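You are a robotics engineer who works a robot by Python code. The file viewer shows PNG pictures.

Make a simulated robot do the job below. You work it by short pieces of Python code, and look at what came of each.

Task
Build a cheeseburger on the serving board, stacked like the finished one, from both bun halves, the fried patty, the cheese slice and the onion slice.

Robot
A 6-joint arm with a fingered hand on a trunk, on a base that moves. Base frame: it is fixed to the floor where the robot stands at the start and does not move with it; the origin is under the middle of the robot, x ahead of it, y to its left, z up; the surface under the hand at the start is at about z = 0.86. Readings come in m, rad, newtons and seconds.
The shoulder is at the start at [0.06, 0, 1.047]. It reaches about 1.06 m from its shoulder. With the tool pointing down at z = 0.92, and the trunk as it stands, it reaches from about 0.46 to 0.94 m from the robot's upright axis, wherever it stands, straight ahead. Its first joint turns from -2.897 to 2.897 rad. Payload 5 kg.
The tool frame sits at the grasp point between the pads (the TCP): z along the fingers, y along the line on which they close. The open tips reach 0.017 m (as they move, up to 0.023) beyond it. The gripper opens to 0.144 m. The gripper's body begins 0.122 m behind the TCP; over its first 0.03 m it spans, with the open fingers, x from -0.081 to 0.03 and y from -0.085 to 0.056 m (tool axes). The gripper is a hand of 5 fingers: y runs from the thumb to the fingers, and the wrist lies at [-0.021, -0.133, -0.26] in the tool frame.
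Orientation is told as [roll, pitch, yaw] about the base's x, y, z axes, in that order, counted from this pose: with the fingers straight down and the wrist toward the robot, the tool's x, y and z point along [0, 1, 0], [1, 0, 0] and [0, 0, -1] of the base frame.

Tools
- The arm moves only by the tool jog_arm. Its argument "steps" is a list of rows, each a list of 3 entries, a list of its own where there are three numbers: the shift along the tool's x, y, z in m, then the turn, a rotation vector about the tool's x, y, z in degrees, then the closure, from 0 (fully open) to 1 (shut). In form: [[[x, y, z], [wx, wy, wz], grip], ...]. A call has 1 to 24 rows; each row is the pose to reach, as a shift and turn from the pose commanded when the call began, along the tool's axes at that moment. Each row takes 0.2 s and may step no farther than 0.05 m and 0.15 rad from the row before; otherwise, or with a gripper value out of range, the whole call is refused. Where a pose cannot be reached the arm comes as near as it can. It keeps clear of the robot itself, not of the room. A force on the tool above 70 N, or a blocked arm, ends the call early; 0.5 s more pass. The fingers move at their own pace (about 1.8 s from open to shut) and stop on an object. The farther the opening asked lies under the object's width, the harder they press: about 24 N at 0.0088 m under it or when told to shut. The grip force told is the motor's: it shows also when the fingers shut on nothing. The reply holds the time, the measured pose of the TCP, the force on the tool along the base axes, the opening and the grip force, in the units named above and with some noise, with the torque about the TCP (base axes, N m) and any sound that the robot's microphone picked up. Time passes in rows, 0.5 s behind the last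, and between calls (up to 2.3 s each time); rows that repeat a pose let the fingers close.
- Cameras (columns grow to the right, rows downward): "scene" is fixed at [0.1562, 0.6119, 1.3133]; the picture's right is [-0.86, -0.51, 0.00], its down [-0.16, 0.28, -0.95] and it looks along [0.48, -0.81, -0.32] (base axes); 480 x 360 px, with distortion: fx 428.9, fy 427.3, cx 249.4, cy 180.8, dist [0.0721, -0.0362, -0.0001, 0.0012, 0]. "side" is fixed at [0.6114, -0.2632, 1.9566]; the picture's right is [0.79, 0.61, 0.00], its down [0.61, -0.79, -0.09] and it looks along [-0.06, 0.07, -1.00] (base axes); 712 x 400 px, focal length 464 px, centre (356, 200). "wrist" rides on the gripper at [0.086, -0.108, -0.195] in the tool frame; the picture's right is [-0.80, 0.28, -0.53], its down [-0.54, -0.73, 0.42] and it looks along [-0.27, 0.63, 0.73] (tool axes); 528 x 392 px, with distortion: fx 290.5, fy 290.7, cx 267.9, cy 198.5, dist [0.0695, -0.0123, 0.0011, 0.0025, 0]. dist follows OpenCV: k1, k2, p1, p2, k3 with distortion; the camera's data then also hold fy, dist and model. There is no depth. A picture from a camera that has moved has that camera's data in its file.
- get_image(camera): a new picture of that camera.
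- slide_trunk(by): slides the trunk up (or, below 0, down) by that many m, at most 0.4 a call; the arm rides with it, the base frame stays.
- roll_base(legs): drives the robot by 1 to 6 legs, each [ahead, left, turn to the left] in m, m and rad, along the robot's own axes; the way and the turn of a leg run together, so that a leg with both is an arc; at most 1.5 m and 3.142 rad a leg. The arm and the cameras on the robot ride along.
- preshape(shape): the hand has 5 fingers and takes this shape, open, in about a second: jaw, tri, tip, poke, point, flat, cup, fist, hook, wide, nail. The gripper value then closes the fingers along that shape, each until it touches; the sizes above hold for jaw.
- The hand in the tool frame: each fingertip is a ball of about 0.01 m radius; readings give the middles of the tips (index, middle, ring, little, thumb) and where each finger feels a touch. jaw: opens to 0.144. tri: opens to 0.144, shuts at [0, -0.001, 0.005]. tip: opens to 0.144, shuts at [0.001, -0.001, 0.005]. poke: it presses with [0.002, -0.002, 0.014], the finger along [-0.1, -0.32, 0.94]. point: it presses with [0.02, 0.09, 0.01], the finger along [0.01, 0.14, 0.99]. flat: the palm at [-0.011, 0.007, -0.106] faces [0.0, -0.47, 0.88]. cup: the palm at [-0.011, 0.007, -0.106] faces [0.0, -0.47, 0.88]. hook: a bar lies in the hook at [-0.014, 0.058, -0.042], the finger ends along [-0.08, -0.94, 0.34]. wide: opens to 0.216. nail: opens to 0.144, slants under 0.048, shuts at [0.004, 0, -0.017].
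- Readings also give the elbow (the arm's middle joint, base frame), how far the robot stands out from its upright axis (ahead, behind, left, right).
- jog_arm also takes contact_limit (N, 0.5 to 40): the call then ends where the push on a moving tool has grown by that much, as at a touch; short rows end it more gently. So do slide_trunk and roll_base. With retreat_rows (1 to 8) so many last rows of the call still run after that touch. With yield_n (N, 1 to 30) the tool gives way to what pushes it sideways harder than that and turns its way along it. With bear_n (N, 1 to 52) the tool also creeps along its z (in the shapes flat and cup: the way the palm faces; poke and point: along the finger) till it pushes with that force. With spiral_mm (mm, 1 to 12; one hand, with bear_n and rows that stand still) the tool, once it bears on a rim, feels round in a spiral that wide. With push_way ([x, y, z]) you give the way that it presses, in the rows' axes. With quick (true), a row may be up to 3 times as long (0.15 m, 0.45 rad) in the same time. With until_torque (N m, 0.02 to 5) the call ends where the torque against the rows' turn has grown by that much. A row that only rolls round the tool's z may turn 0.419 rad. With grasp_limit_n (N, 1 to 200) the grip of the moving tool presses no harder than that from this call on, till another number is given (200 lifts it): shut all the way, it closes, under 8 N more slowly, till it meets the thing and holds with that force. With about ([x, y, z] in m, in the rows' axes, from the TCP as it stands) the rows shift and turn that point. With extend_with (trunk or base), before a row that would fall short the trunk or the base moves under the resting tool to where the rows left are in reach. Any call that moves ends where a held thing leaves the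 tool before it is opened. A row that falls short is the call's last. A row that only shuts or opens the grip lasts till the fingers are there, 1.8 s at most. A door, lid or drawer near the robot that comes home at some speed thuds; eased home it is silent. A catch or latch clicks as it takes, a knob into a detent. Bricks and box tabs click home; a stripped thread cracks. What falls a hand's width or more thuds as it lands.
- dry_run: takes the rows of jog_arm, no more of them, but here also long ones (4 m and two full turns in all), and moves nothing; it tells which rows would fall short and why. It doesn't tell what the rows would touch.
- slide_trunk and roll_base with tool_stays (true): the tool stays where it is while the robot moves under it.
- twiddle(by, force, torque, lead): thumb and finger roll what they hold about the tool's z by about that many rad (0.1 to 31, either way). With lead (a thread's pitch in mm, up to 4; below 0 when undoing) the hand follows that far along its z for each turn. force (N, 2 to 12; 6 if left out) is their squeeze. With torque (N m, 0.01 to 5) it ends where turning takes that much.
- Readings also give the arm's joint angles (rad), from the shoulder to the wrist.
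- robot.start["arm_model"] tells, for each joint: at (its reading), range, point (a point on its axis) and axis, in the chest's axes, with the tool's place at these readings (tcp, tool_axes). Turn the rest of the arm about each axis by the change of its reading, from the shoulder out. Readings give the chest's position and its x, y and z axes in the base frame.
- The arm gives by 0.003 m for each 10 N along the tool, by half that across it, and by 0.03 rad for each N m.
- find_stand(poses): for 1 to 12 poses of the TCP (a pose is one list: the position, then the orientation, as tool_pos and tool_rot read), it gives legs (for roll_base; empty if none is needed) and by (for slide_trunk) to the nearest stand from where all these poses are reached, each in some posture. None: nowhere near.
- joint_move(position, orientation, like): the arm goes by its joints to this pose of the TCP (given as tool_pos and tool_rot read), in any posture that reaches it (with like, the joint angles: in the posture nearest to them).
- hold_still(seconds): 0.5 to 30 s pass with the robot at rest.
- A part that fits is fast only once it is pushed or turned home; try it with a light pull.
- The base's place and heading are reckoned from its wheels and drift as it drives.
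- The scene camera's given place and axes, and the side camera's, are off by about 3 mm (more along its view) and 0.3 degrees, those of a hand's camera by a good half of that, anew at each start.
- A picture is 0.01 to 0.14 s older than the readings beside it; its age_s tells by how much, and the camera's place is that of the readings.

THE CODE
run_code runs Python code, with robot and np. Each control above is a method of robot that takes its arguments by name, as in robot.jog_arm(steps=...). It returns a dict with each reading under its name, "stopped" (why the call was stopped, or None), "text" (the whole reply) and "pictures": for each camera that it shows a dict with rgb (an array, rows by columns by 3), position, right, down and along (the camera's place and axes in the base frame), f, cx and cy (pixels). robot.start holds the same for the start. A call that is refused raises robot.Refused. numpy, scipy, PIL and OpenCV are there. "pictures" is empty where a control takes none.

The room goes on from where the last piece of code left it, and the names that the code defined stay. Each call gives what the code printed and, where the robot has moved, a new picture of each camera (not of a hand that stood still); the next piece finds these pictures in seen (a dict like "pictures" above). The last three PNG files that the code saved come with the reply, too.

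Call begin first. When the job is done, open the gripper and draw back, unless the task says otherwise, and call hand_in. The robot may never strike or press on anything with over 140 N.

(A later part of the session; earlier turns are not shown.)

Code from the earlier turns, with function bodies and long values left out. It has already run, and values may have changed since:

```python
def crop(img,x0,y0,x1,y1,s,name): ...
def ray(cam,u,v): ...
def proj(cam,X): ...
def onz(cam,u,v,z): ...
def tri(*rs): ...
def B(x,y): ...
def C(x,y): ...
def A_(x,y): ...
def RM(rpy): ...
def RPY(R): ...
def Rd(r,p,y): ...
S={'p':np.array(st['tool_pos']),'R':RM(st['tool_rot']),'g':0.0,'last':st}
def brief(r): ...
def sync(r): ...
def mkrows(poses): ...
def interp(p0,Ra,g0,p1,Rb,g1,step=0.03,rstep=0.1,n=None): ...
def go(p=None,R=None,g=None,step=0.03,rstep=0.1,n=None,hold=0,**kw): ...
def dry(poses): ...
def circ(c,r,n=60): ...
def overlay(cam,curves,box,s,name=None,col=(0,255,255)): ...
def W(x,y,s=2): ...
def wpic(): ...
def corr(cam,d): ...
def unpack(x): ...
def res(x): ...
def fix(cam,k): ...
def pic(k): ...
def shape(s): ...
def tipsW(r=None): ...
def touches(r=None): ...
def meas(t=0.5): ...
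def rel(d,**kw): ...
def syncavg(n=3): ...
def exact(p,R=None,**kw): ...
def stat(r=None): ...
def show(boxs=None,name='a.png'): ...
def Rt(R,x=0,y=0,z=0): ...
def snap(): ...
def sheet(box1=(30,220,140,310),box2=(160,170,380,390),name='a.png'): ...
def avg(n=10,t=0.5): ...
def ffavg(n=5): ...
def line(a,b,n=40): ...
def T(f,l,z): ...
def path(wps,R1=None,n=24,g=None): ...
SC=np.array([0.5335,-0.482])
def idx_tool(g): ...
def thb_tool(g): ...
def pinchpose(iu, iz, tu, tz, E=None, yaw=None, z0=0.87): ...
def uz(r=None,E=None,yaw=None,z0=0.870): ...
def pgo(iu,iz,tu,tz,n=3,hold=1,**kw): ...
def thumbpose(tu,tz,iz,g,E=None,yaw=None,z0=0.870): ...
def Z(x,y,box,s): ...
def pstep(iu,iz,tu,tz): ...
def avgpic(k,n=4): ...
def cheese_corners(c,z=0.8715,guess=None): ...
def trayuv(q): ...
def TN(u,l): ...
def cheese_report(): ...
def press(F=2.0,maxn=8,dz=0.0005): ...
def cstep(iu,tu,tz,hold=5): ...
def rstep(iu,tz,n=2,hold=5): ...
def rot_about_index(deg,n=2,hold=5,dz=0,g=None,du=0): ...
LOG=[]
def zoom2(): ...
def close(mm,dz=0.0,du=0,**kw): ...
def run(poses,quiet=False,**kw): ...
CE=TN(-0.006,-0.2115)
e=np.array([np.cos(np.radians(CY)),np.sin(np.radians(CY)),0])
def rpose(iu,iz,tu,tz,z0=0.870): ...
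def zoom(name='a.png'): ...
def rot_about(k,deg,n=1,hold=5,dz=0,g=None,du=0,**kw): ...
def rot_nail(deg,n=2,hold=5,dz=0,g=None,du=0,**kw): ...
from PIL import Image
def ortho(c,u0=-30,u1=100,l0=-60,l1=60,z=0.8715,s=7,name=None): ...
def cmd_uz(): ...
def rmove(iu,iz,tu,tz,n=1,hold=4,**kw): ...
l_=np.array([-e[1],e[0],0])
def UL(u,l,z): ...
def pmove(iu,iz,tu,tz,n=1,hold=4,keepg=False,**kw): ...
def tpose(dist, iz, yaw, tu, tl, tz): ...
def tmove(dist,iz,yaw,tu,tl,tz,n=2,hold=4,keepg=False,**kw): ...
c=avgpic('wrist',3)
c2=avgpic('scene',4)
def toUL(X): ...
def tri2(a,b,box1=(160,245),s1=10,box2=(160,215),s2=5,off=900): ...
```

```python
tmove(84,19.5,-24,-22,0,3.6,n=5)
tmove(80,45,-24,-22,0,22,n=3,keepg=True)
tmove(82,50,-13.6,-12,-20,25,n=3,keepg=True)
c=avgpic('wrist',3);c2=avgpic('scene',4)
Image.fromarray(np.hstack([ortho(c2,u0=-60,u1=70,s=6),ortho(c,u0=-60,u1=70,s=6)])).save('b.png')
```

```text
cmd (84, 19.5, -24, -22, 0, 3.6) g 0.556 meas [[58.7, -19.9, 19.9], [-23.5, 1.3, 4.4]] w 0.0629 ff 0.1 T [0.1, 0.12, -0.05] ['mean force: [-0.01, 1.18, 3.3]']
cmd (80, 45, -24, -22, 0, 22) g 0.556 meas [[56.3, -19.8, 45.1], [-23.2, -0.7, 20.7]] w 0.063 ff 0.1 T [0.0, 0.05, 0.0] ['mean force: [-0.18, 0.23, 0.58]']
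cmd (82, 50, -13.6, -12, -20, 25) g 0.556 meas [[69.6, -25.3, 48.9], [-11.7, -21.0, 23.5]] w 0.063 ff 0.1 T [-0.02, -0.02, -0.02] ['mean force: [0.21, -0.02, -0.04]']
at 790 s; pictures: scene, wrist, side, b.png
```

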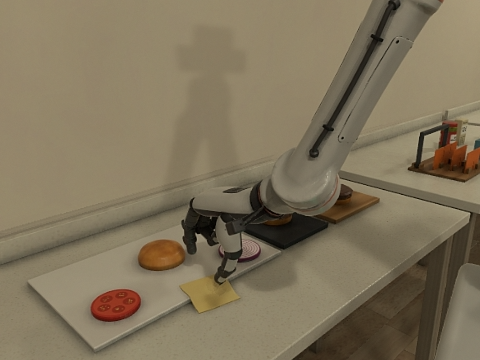

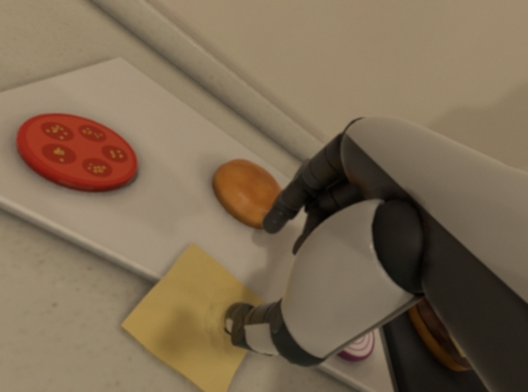

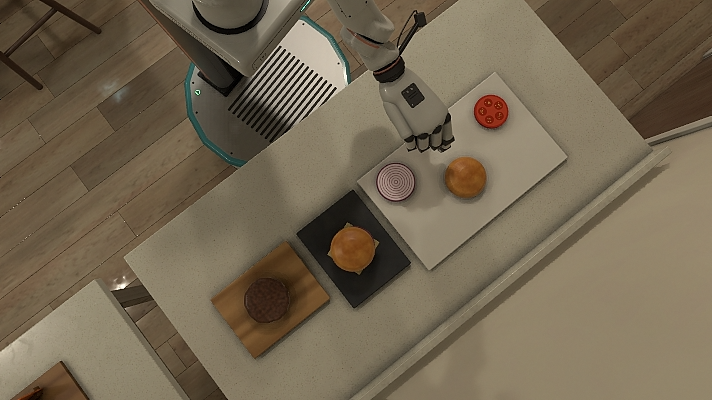

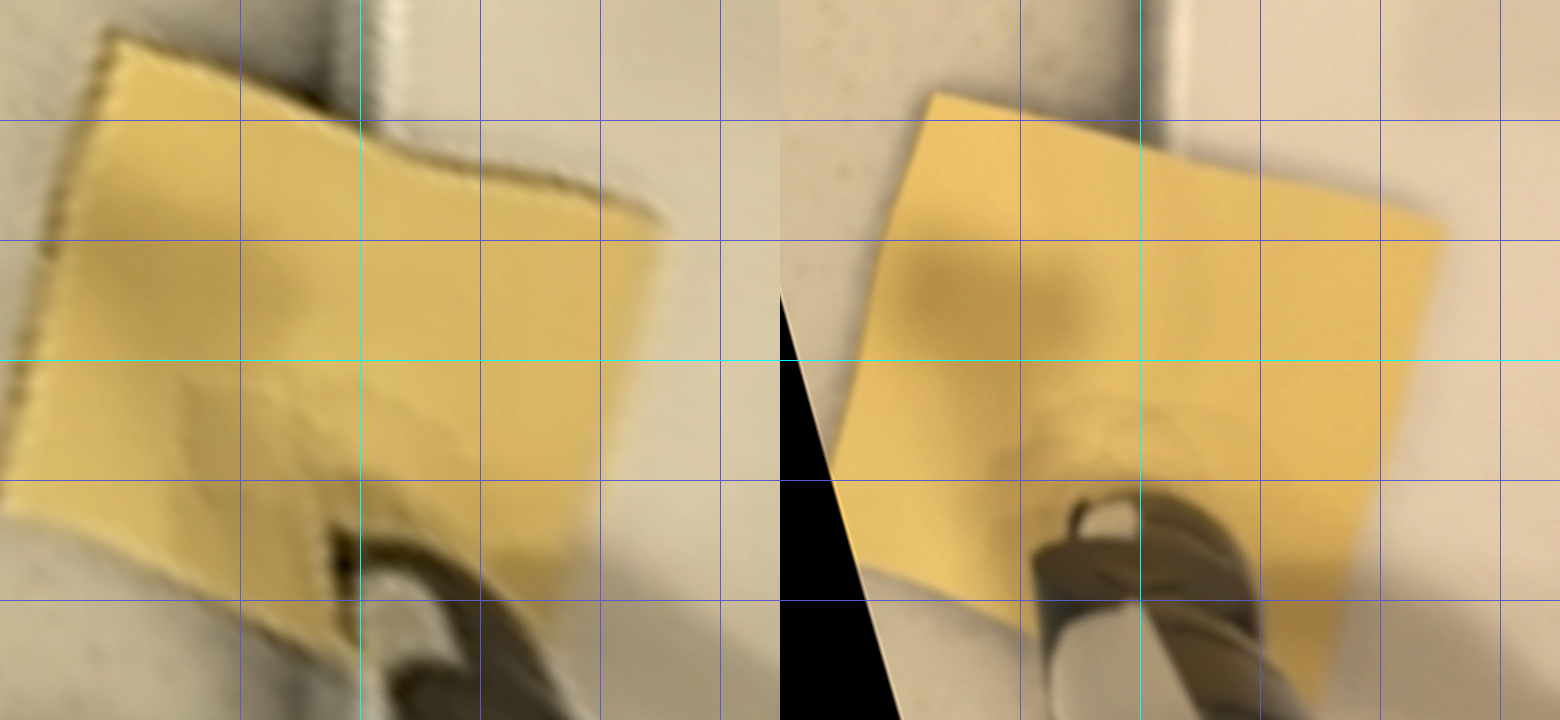

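```python
LOG.clear()
tmove(80,45,-28,-10.5,-10,20,n=3,keepg=True)
tmove(80,35,-28,-10,-10,10,n=3,keepg=True);snap()
tmove(82,28,-28,-9,-10,4.5,n=3,keepg=True);snap()
tmove(83,24,-28,-7,-10,3.8,n=2,keepg=True);snap()
tmove(83,21,-28,-5.8,-10,3.5,n=2,keepg=True);snap()
sheet(box1=(160,245,250,320),box2=(150,170,350,370))
```

```text
cmd (80, 45, -28, -10.5, -10, 20) g 0.556 meas [[66.3, -34.7, 45.1], [-11.3, -10.4, 19.0]] w 0.063 ff 0.1 T [0.02, -0.01, 0.02] ['mean force: [0.12, -0.1, 0.07]']
cmd (80, 35, -28, -10, -10, 10) g 0.556 meas [[67.9, -35.9, 34.5], [-9.7, -12.0, 8.4]] w 0.063 ff 0.0 T [0.0, -0.02, -0.02] ['mean force: [0.29, -0.03, 0.3]']
cmd (82, 28, -28, -9, -10, 4.5) g 0.556 meas [[69.1, -35.8, 27.6], [-9.2, -11.9, 4.8]] w 0.0637 ff 0.0 T [0.08, 0.03, -0.02] ['mean force: [-0.56, 0.47, 1.4]']
cmd (83, 24, -28, -7, -10, 3.8) g 0.556 meas [[71.6, -34.7, 25.0], [-7.2, -11.1, 4.9]] w 0.0625 ff 0.0 T [0.06, 0.12, 0.03] ['mean force: [-1.35, 0.46, 2.99]']
cmd (83, 21, -28, -5.8, -10, 3.5) g 0.556 meas [[73.3, -35.1, 21.4], [-6.9, -11.9, 4.1]] w 0.0629 ff 0.0 T [0.08, 0.23, 0.09] ['mean force: [-2.21, -0.92, 3.4]']
at 797 s; pictures: scene, wrist, side, a.png
```

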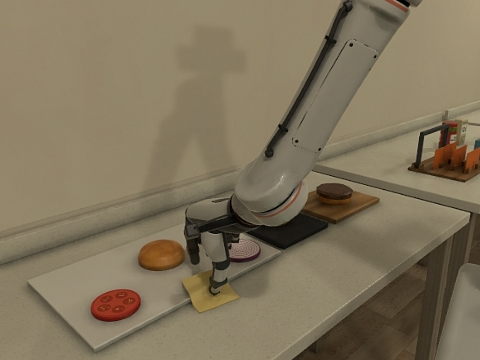

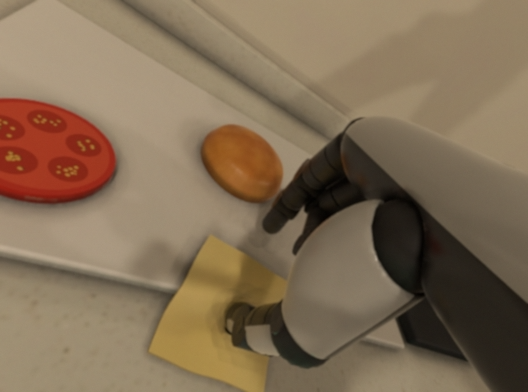

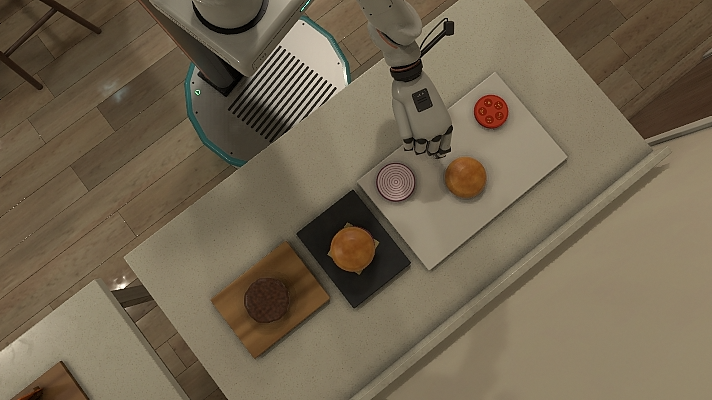

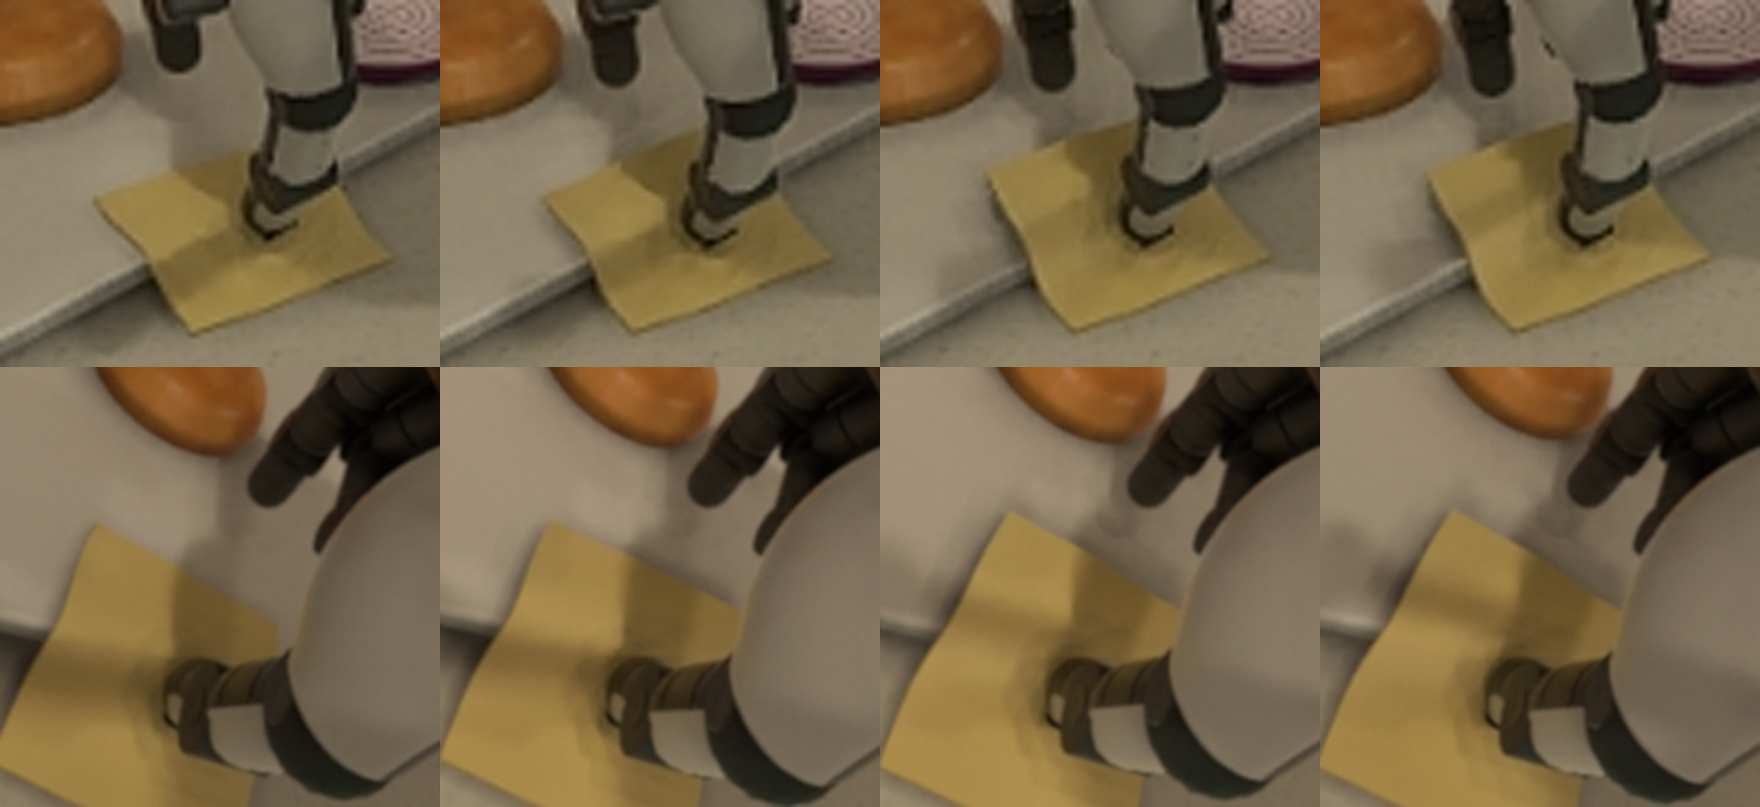

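```python
c=avgpic('wrist',3);c2=avgpic('scene',4)
d28=np.array([np.cos(np.radians(-16.5)),np.sin(np.radians(-16.5))])
cur=[np.array([UL(-7+d28[0]*s_,-11+d28[1]*s_,z) for s_ in np.arange(25,60,5)]) for z in (0,12.5,25)]
Image.fromarray(np.hstack([overlay(c2,cur,(160,245,250,320),10),overlay(c,cur,(160,215,310,365),5)])).save('a.png')
```

```text
at 797 s; pictures: a.png
```

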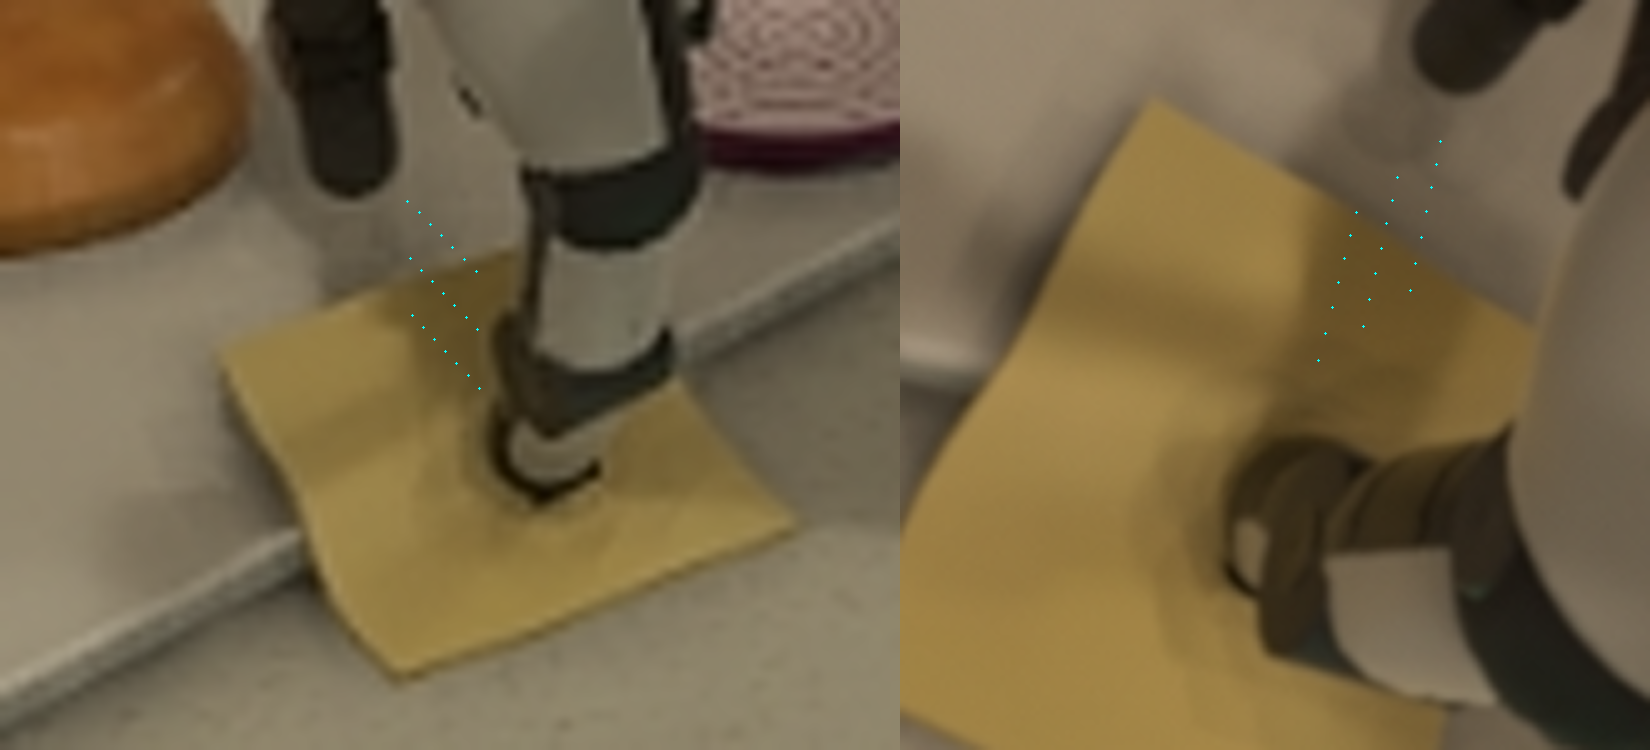

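```python
print(tri2((217,357),(1155,97)))
LOG.clear()
tmove(72,14,-28,-5.8,-10,3.5,n=3,grasp_limit_n=2.5);snap()
tmove(62,13,-28,-5.8,-10,3.3,n=2);snap()
tmove(54,13,-28,-5.8,-10,3.3,n=2);snap()
sheet(box1=(160,245,250,320),box2=(150,170,350,370))
```

```text
(array([49.1, 17.6,  9.5]), array([0.4, 0.4]))
cmd (72, 14, -28, -5.8, -10, 3.5) g 0.646 meas [[62.0, -32.0, 14.6], [-7.2, -13.5, 4.6]] w 0.0514 ff 0.3 T [0.11, 0.19, 0.0] ['mean force: [-2.3, 0.77, 4.56]']
cmd (62, 13, -28, -5.8, -10, 3.3) g 0.716 meas [[53.1, -27.9, 15.0], [-7.4, -11.4, 5.1]] w 0.043 ff 0.0 T [0.09, 0.22, -0.02] ['mean force: [-2.32, 0.48, 4.96]']
cmd (54, 13, -28, -5.8, -10, 3.3) g 0.77 meas [[45.3, -27.1, 14.5], [-6.2, -10.9, 3.6]] w 0.0327 ff 0.1 T [0.13, 0.2, -0.06] ['mean force: [-1.86, 1.36, 4.86]']
at 802 s; pictures: scene, wrist, side, a.png
```

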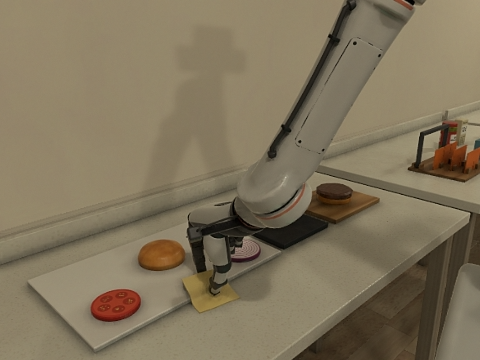

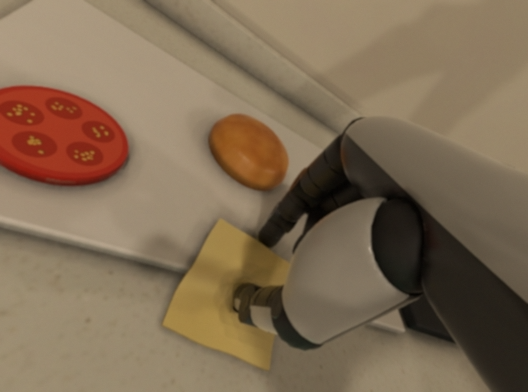

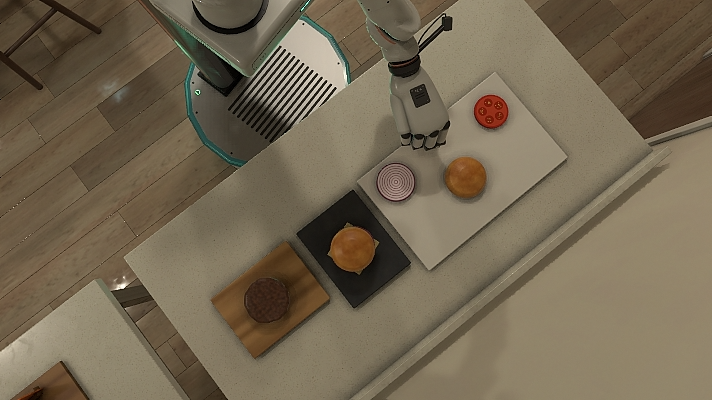

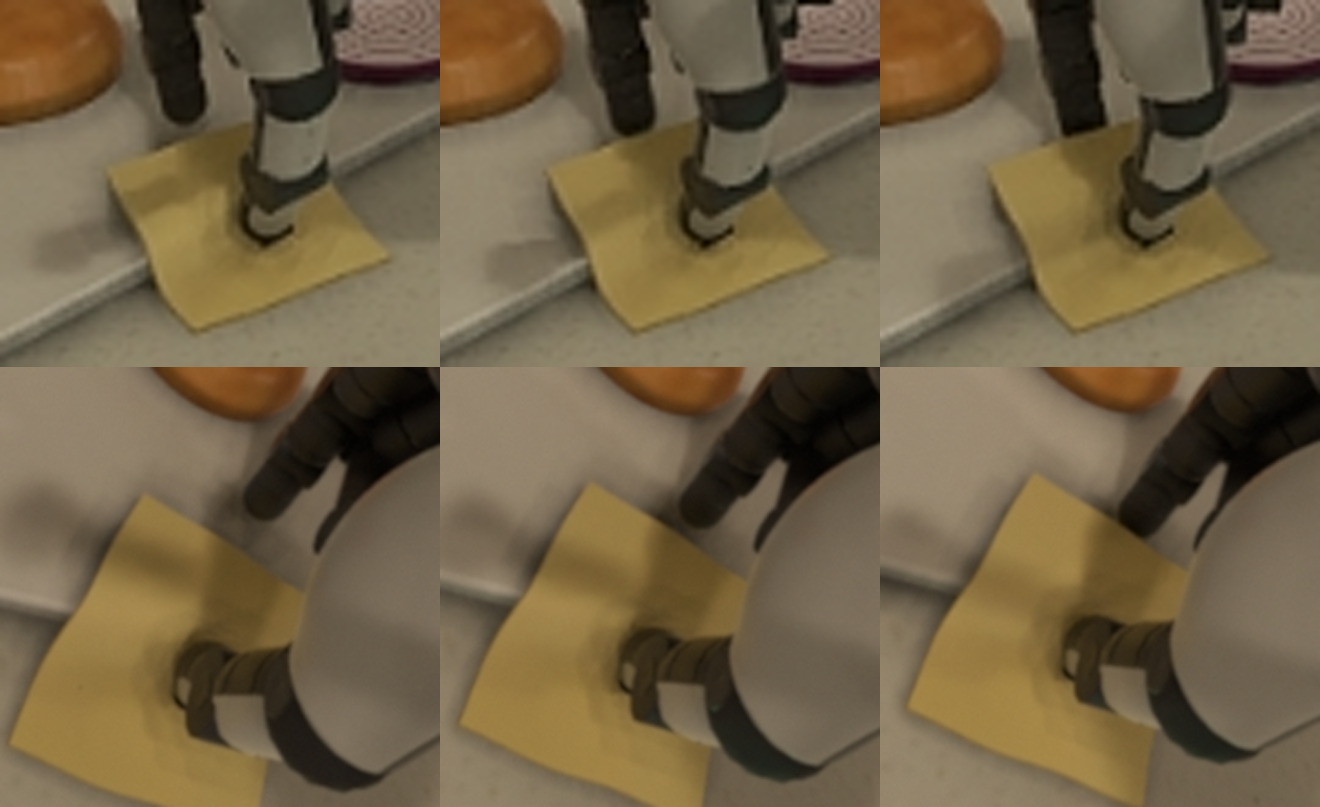

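```python
LOG.clear()
tmove(54,11.3,-28,-5.8,-10,3.3,n=1,keepg=True)
tmove(50,11.5,-28,-5.8,-10,3.3,n=1);snap()
tmove(46,12.5,-28,-5.8,-10,3.3,n=1);snap()
tmove(42,14,-28,-5.8,-10,3.3,n=1);snap()
sheet(box1=(170,250,240,310),box2=(180,190,320,330))
```

```text
cmd (54, 11.3, -28, -5.8, -10, 3.3) g 0.77 meas [[44.2, -26.2, 13.2], [-6.8, -10.7, 5.7]] w 0.0348 ff 0.0 T [0.1, 0.19, -0.02] ['mean force: [-2.98, 1.53, 5.13]']
cmd (50, 11.5, -28, -5.8, -10, 3.3) g 0.8 meas [[43.1, -26.9, 12.1], [-7.7, -11.6, 4.1]] w 0.0289 ff 0.0 T [0.07, 0.17, 0.0] ['mean force: [-2.94, 0.96, 4.44]']
cmd (46, 12.5, -28, -5.8, -10, 3.3) g 0.826 meas [[38.0, -26.7, 14.4], [-6.6, -12.8, 4.8]] w 0.025 ff 0.1 T [0.05, 0.07, 0.0] ['mean force: [-3.47, 1.23, 4.48]']
cmd (42, 14, -28, -5.8, -10, 3.3) g 0.85 meas [[28.9, -20.7, 14.2], [-7.2, -11.9, 3.1]] w 0.0188 ff 0.3 T [0.08, 0.16, 0.01] ['mean force: [-3.31, 1.21, 5.48]']
at 807 s; pictures: scene, wrist, side, a.png
```

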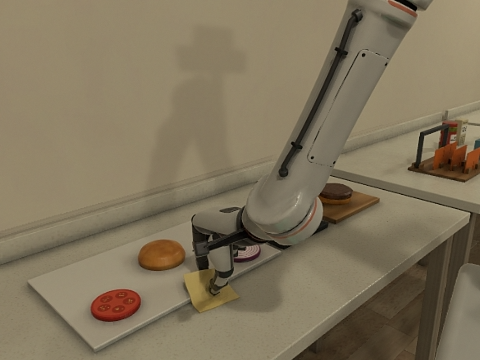

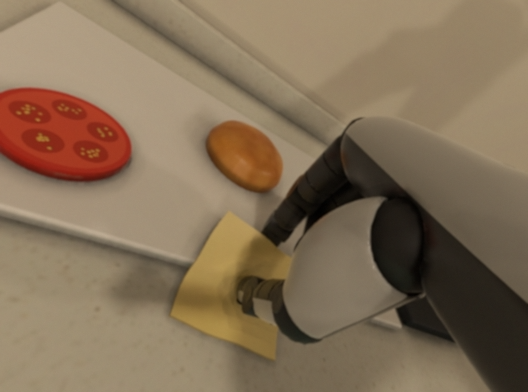

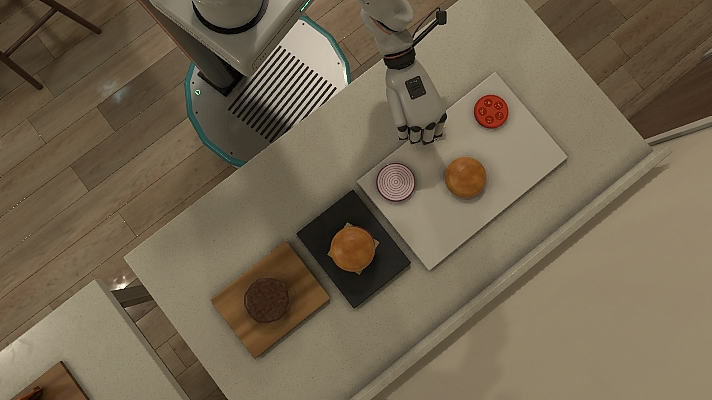

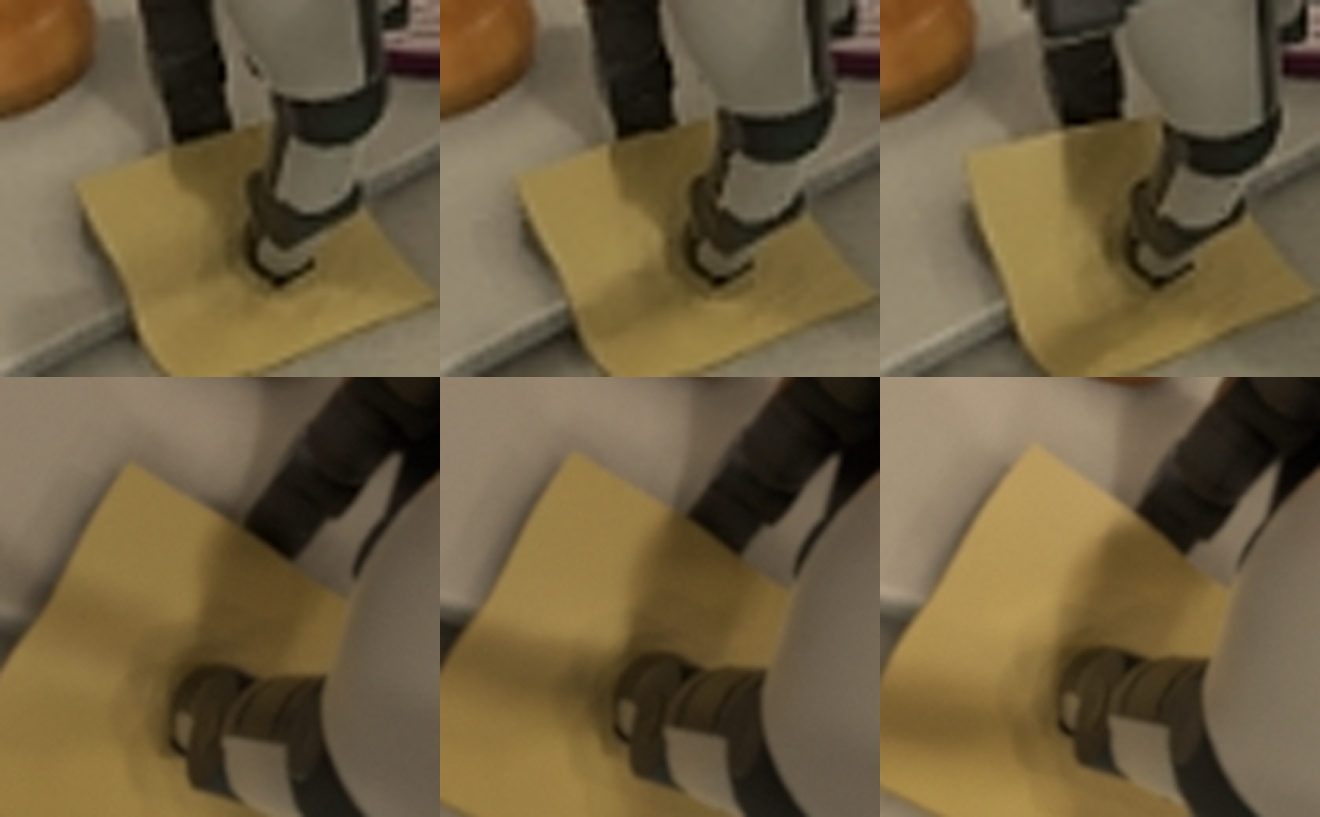

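```python
LOG.clear()
tmove(35,13,-28,-6.2,-10,3.6,n=1,grasp_limit_n=3);snap()
tmove(28,12.5,-28,-6.6,-10,4.0,n=1);snap()
tmove(20.5,12.5,-28,-6.6,-10,4.5,n=2,hold=6);snap();stat()
sheet(box1=(170,250,240,310),box2=(170,170,330,350))
```

```text
cmd (35, 13, -28, -6.2, -10, 3.6) g 0.9 meas [[24.8, -19.0, 13.5], [-6.4, -11.6, 5.1]] w 0.0106 ff 1.0 T [0.08, 0.09, -0.01] ['mean force: [-2.41, 1.25, 3.68]']
cmd (28, 12.5, -28, -6.6, -10, 4.0) g 0.948 meas [[16.0, -17.6, 13.2], [-8.7, -12.1, 5.1]] w 0.0087 ff 2.7 T [0.02, 0.06, 0.0] ['mean force: [-1.86, 1.13, 2.34]']
cmd (20.5, 12.5, -28, -6.6, -10, 4.5) g 0.999 meas [[12.8, -15.3, 12.1], [-8.1, -11.2, 4.9]] w 0.0033 ff 2.7 T [0.0, 0.02, 0.0] ['mean force: [-0.83, 0.13, 1.84]']
w 0.0033 ff 2.7 ['mean force: [-0.83, 0.13, 1.84]'] [[2.0, 8.9, 6.5], [-12.1, -5.1, -75.2], [-0.1, -13.3, 3.6]]
at 812 s; pictures: scene, wrist, side, a.png
```

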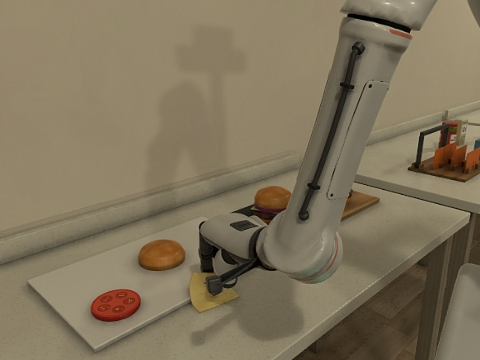

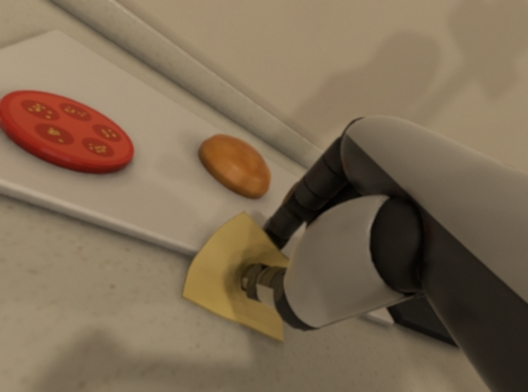

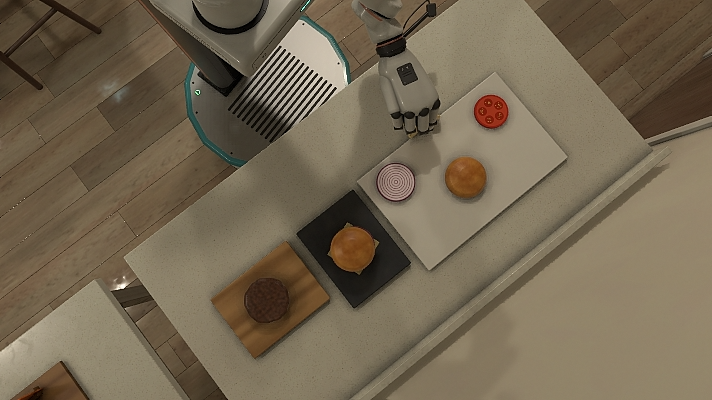

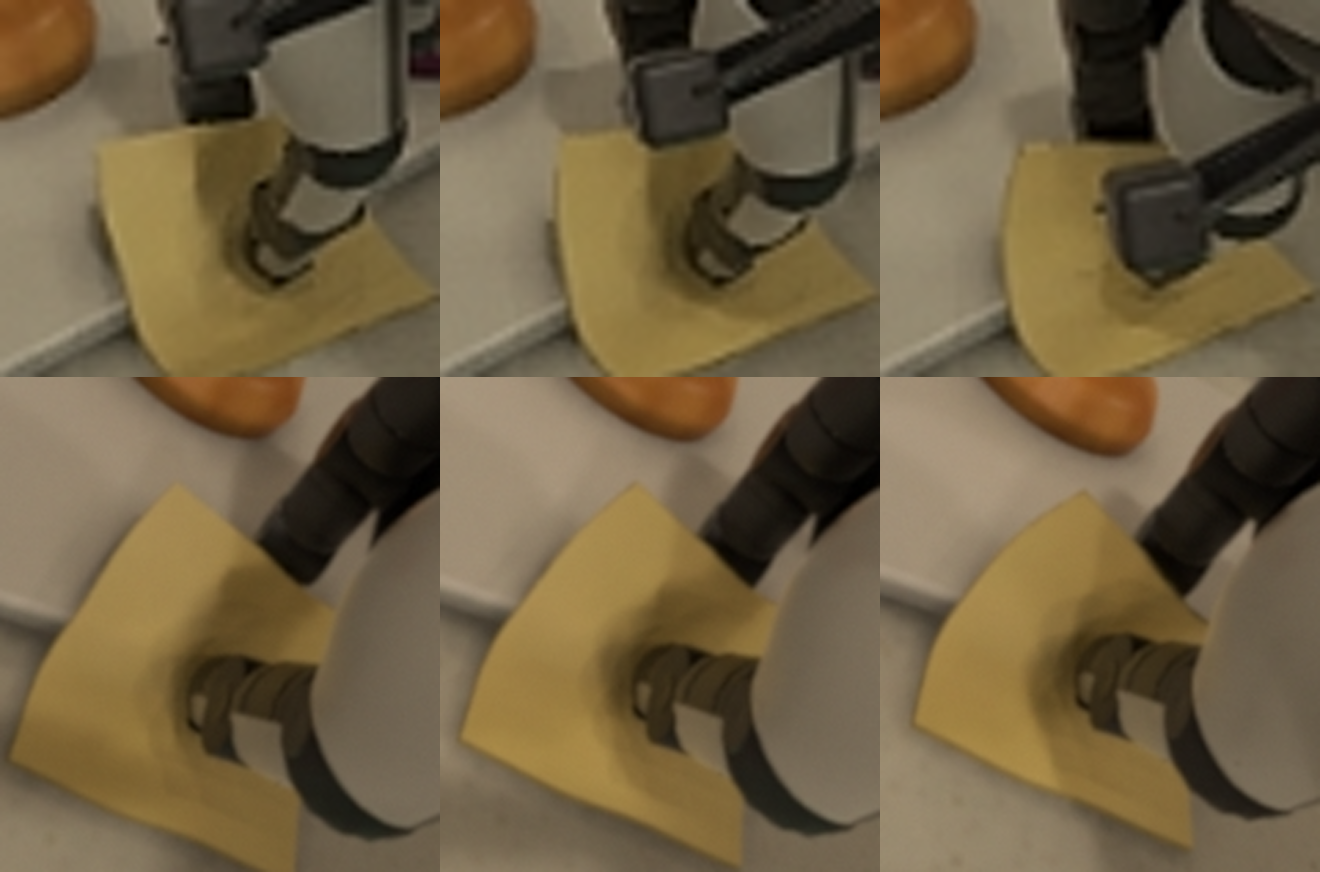

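```python
LOG.clear()
print(np.degrees(S['last']['tool_rot']))
r=go(S['p']+[0,0,0.008],n=4,hold=2);snap();stat()
if not r['stopped']:
    r=go(S['p']+[0,0,0.022],Rd(0,-15,-28),n=6,hold=2);snap();stat()
if not r['stopped']:
    r=go(S['p']+[0,0,0.045],Rd(0,-5,-28),n=8,hold=2);snap();stat()
sheet(box1=(160,210,260,320),box2=(160,170,340,390))
```

```text
[  0.     -26.4134 -28.2468]
t 813.5 pos [0.5715, 0.0544, 0.8906] rpy [  0.  -26.4 -28.2] F [-0.4, -0.9, 0.3] w 0.0033 ff 2.9 stop None
w 0.0033 ff 2.9 ['mean force: [-0.39, -0.45, -0.13]'] [[2.0, 8.9, 6.5], [-12.1, -5.1, -75.2], [-0.1, -13.3, 3.6]]
t 815.2 pos [0.5716, 0.0545, 0.9136] rpy [  0.3 -15.2 -28.4] F [-0.3, 0.5, 1.3] w 0.0033 ff 3.5 stop None
w 0.0033 ff 3.5 ['mean force: [0.1, 0.11, -0.41]'] [[2.0, 8.9, 6.5], [-12.1, -5.1, -75.2], [-0.1, -13.3, 3.6]]
t 817.4 pos [0.5727, 0.055, 0.9585] rpy [  0.1  -5.  -28.1] F [1.1, -0.1, -0.4] w 0.0034 ff 3.1 stop None
w 0.0034 ff 3.1 ['mean force: [-0.01, 0.49, 0.13]'] [[2.0, 9.3, 4.4], [-12.1, -5.1, -75.2], [-0.1, -13.3, 3.6]]
at 818 s; pictures: scene, wrist, side, a.png
```

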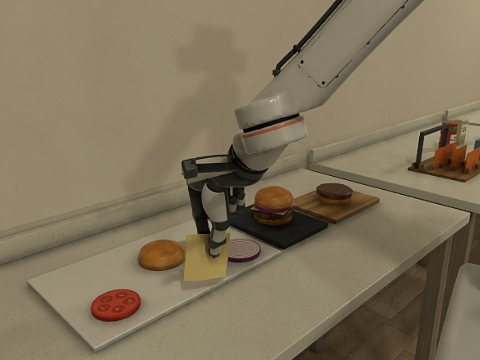

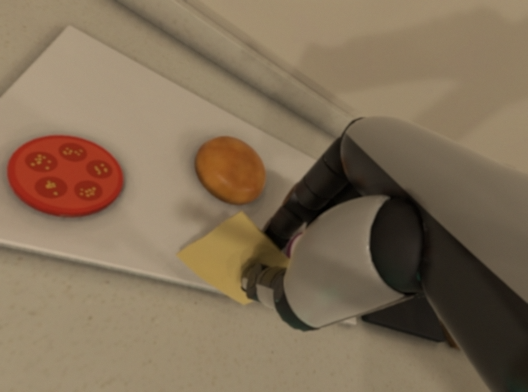

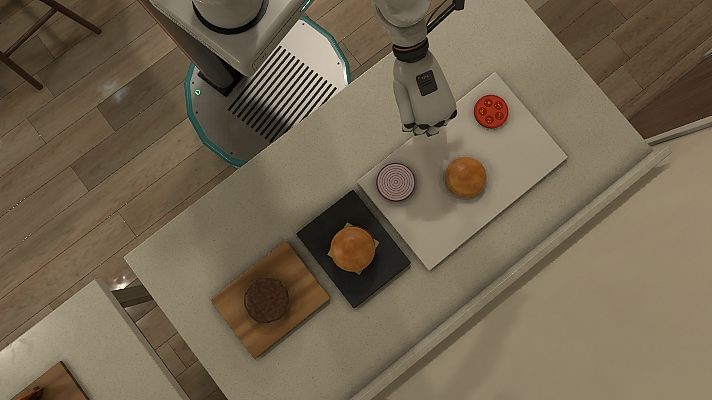

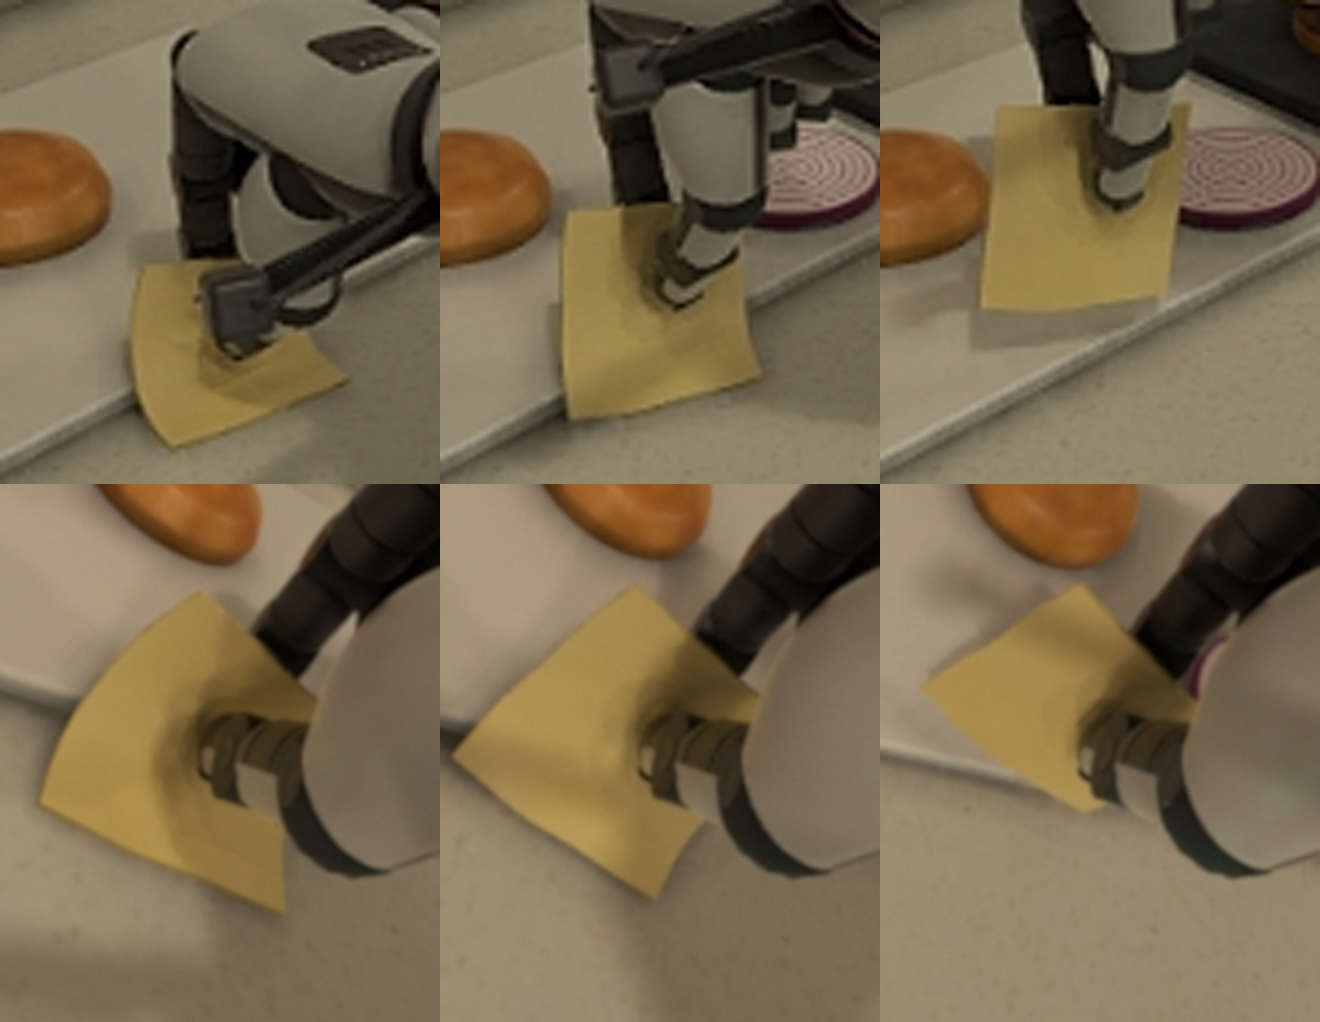

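```python
def totool(cam,u,v,y=-0.002,r=None):
    r=r or S['last'];o,d=ray(cam,u,v);R=RM(r['tool_rot']);o=R.T@(o-np.array(r['tool_pos']));d=R.T@d
    return np.round(1000*(o+d*(y-o[1])/d[1]),1)
cs,cw=LOG[-1]
for a in ((997,107),(1190,103),(982,307),(1166,295)):
    print(totool(cs,160+(a[0]-880+.5)/4.4-.5,210+(a[1]+.5)/4.4-.5))
for a in ((1086,585),(922,687),(1085,812)):
    print('w',totool(cw,160+(a[0]-880+.5)/(440/180)-.5,170+(a[1]-484+.5)/(440/180)-.5))
dB=np.array([np.cos(np.radians(-45)),np.sin(np.radians(-45)),0]);lB=np.array([-dB[1],dB[0],0])
def B(s,l,z): return np.array([SC[0],SC[1],0])+dB*s/1000+lB*l/1000+np.array([0,0,z])
dry([(np.array([0.53,-0.2,1.03]),Rd(0,0,-35)),(B(-65,0,0.99),Rd(0,0,-45)),(B(-60,0,0.953),Rd(0,5,-45)),(B(10,0,0.929),Rd(0,-25,-45))])
```

```text
[ 45.5  -2.  -34.2]
[-40.3  -2.  -13.9]
[52.7 -2.  56.6]
[-31.7  -2.   78.6]
w [ 42.4  -2.  -46.1]
w [52.6 -2.  62.9]
w [-38.8  -2.   94.9]
would fall short: row 4 (row 4: the arm can't take that pose from this posture; short by 0.051 m and 0.367 rad; another posture of the arm reaches the last pose; with extend_with the robot looks for a place from which the rows are in reach)
fingertips at the last pose, as now bent (base frame): [[0.547, -0.496, 0.929], [0.504, -0.473, 0.996], [0.482, -0.484, 1.004], [0.467, -0.492, 1.011], [0.531, -0.483, 0.921]]
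at 819 s; pictures: scene, wrist, side
```

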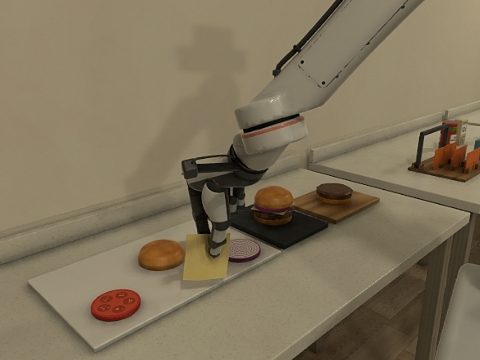

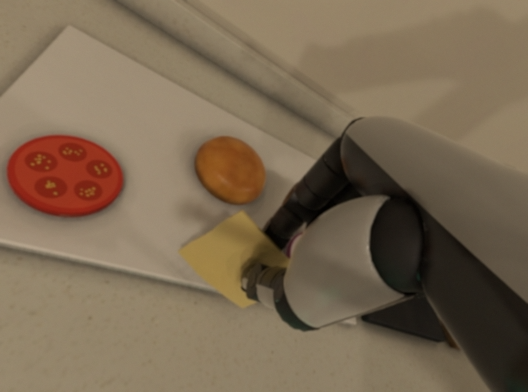

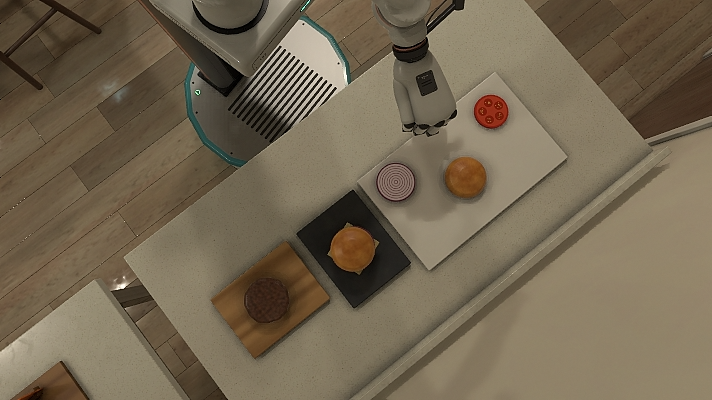

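```python
def setB(yaw):
    global dB,lB,YB
    YB=yaw;dB=np.array([np.cos(np.radians(yaw)),np.sin(np.radians(yaw)),0]);lB=np.array([-dB[1],dB[0],0])
print(S['last']['joint angles'])
for yaw,pt in ((-12,-22),(-20,-18),(-45,-12),(-70,-22),(-5,-25)):
    setB(yaw);print(yaw,pt)
    dry([(np.array([0.53,-0.2,1.03]),Rd(0,0,(yaw-28)/2)),(B(-65,0,0.99),Rd(0,0,yaw)),(B(-60,0,0.953),Rd(0,5,yaw)),(B(-20,0,0.94),Rd(0,-8,yaw)),(B(10,0,0.929),Rd(0,pt,yaw)),(B(35,0,0.93),Rd(0,-8,yaw))])
```

```text
[-0.29, 0.124, 0.0, 2.306, -1.459, 0.592, 1.758]
-12 -22
every row is in reach
fingertips at the last pose, as now bent (base frame): [[0.575, -0.491, 0.927], [0.548, -0.499, 1.004], [0.537, -0.521, 1.015], [0.532, -0.536, 1.022], [0.553, -0.488, 0.925]]
-20 -18
every row is in reach
fingertips at the last pose, as now bent (base frame): [[0.574, -0.497, 0.927], [0.545, -0.501, 1.004], [0.532, -0.521, 1.015], [0.524, -0.535, 1.022], [0.552, -0.491, 0.925]]
-45 -12
would fall short: row 4, 5 (row 4: the arm can't take that pose from this posture; short by 0.008 m and 0.035 rad; another posture of the arm reaches the last pose; with extend_with the robot looks for a place from which the rows are in reach)
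fingertips at the last pose, as now bent (base frame): [[0.564, -0.514, 0.927], [0.536, -0.506, 1.004], [0.516, -0.518, 1.015], [0.503, -0.528, 1.022], [0.547, -0.5, 0.925]]
-70 -22
every row is in reach
fingertips at the last pose, as now bent (base frame): [[0.548, -0.525, 0.927], [0.526, -0.506, 1.004], [0.503, -0.509, 1.015], [0.487, -0.512, 1.022], [0.539, -0.505, 0.925]]
-5 -25
every row is in reach
fingertips at the last pose, as now bent (base frame): [[0.576, -0.486, 0.927], [0.549, -0.497, 1.004], [0.542, -0.52, 1.015], [0.538, -0.535, 1.022], [0.554, -0.485, 0.925]]
at 819 s; pictures: scene, wrist, side
```

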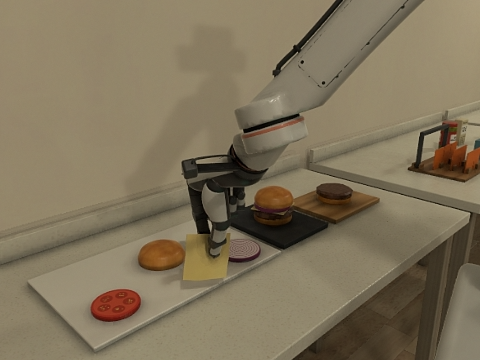

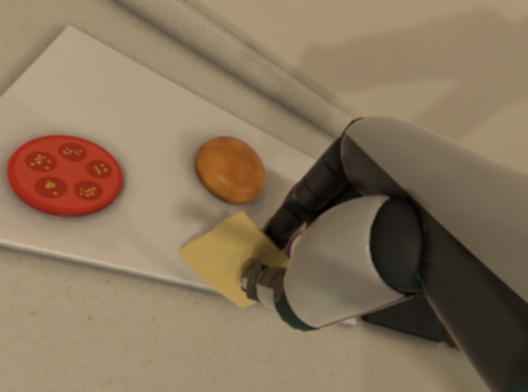

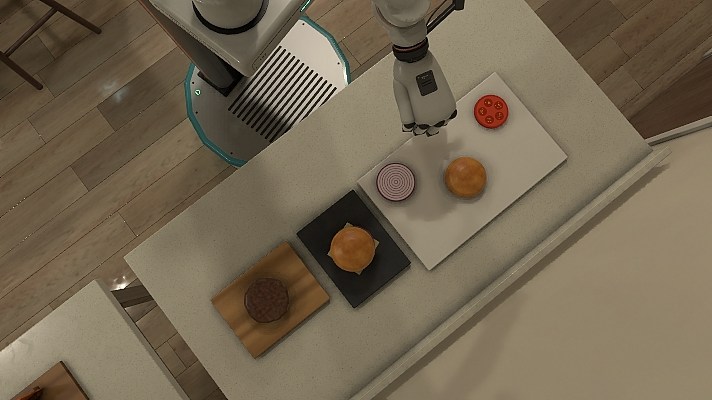

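```python
setB(-8)
r=run(path([[0.575,0.03,1.0],[0.56,-0.05,1.045]],Rd(0,15,-25),n=12))
if not r['stopped']:
    r=run(path([[0.52,-0.25,1.05],B(-55,-6,1.03),B(-55,-6,1.0)],Rd(0,10,-8),n=24))
    r=meas();stat();print(r['joint angles'])
c=avgpic('wrist',2);c2=avgpic('scene',3)
Image.fromarray(np.hstack([overlay(c2,[],(300,140,400,230),8),overlay(c,[],(160,170,340,350),4)])).save('a.png')
```

```text
t 821.8 pos [0.5607, -0.0517, 1.0456] rpy [  0.   14.7 -25.7] F [0.4, -0.8, -0.1] w 0.0034 ff 2.8 stop None
t 827.8 pos [0.475, -0.4822, 0.9998] rpy [-0.3  9.9 -8.4] F [0.6, -1.8, -0.2] w 0.0034 ff 2.5 stop None
w 0.0034 ff 3.8 ['mean force: [-0.1, 0.39, -0.12]'] [[2.0, 9.3, 4.4], [-12.1, -5.1, -75.2], [-0.1, -13.3, 3.6]]
[0.981, 0.501, 0.0, 1.553, 0.23, 0.948, -1.374]
at 828 s; pictures: scene, wrist, side, a.png
```

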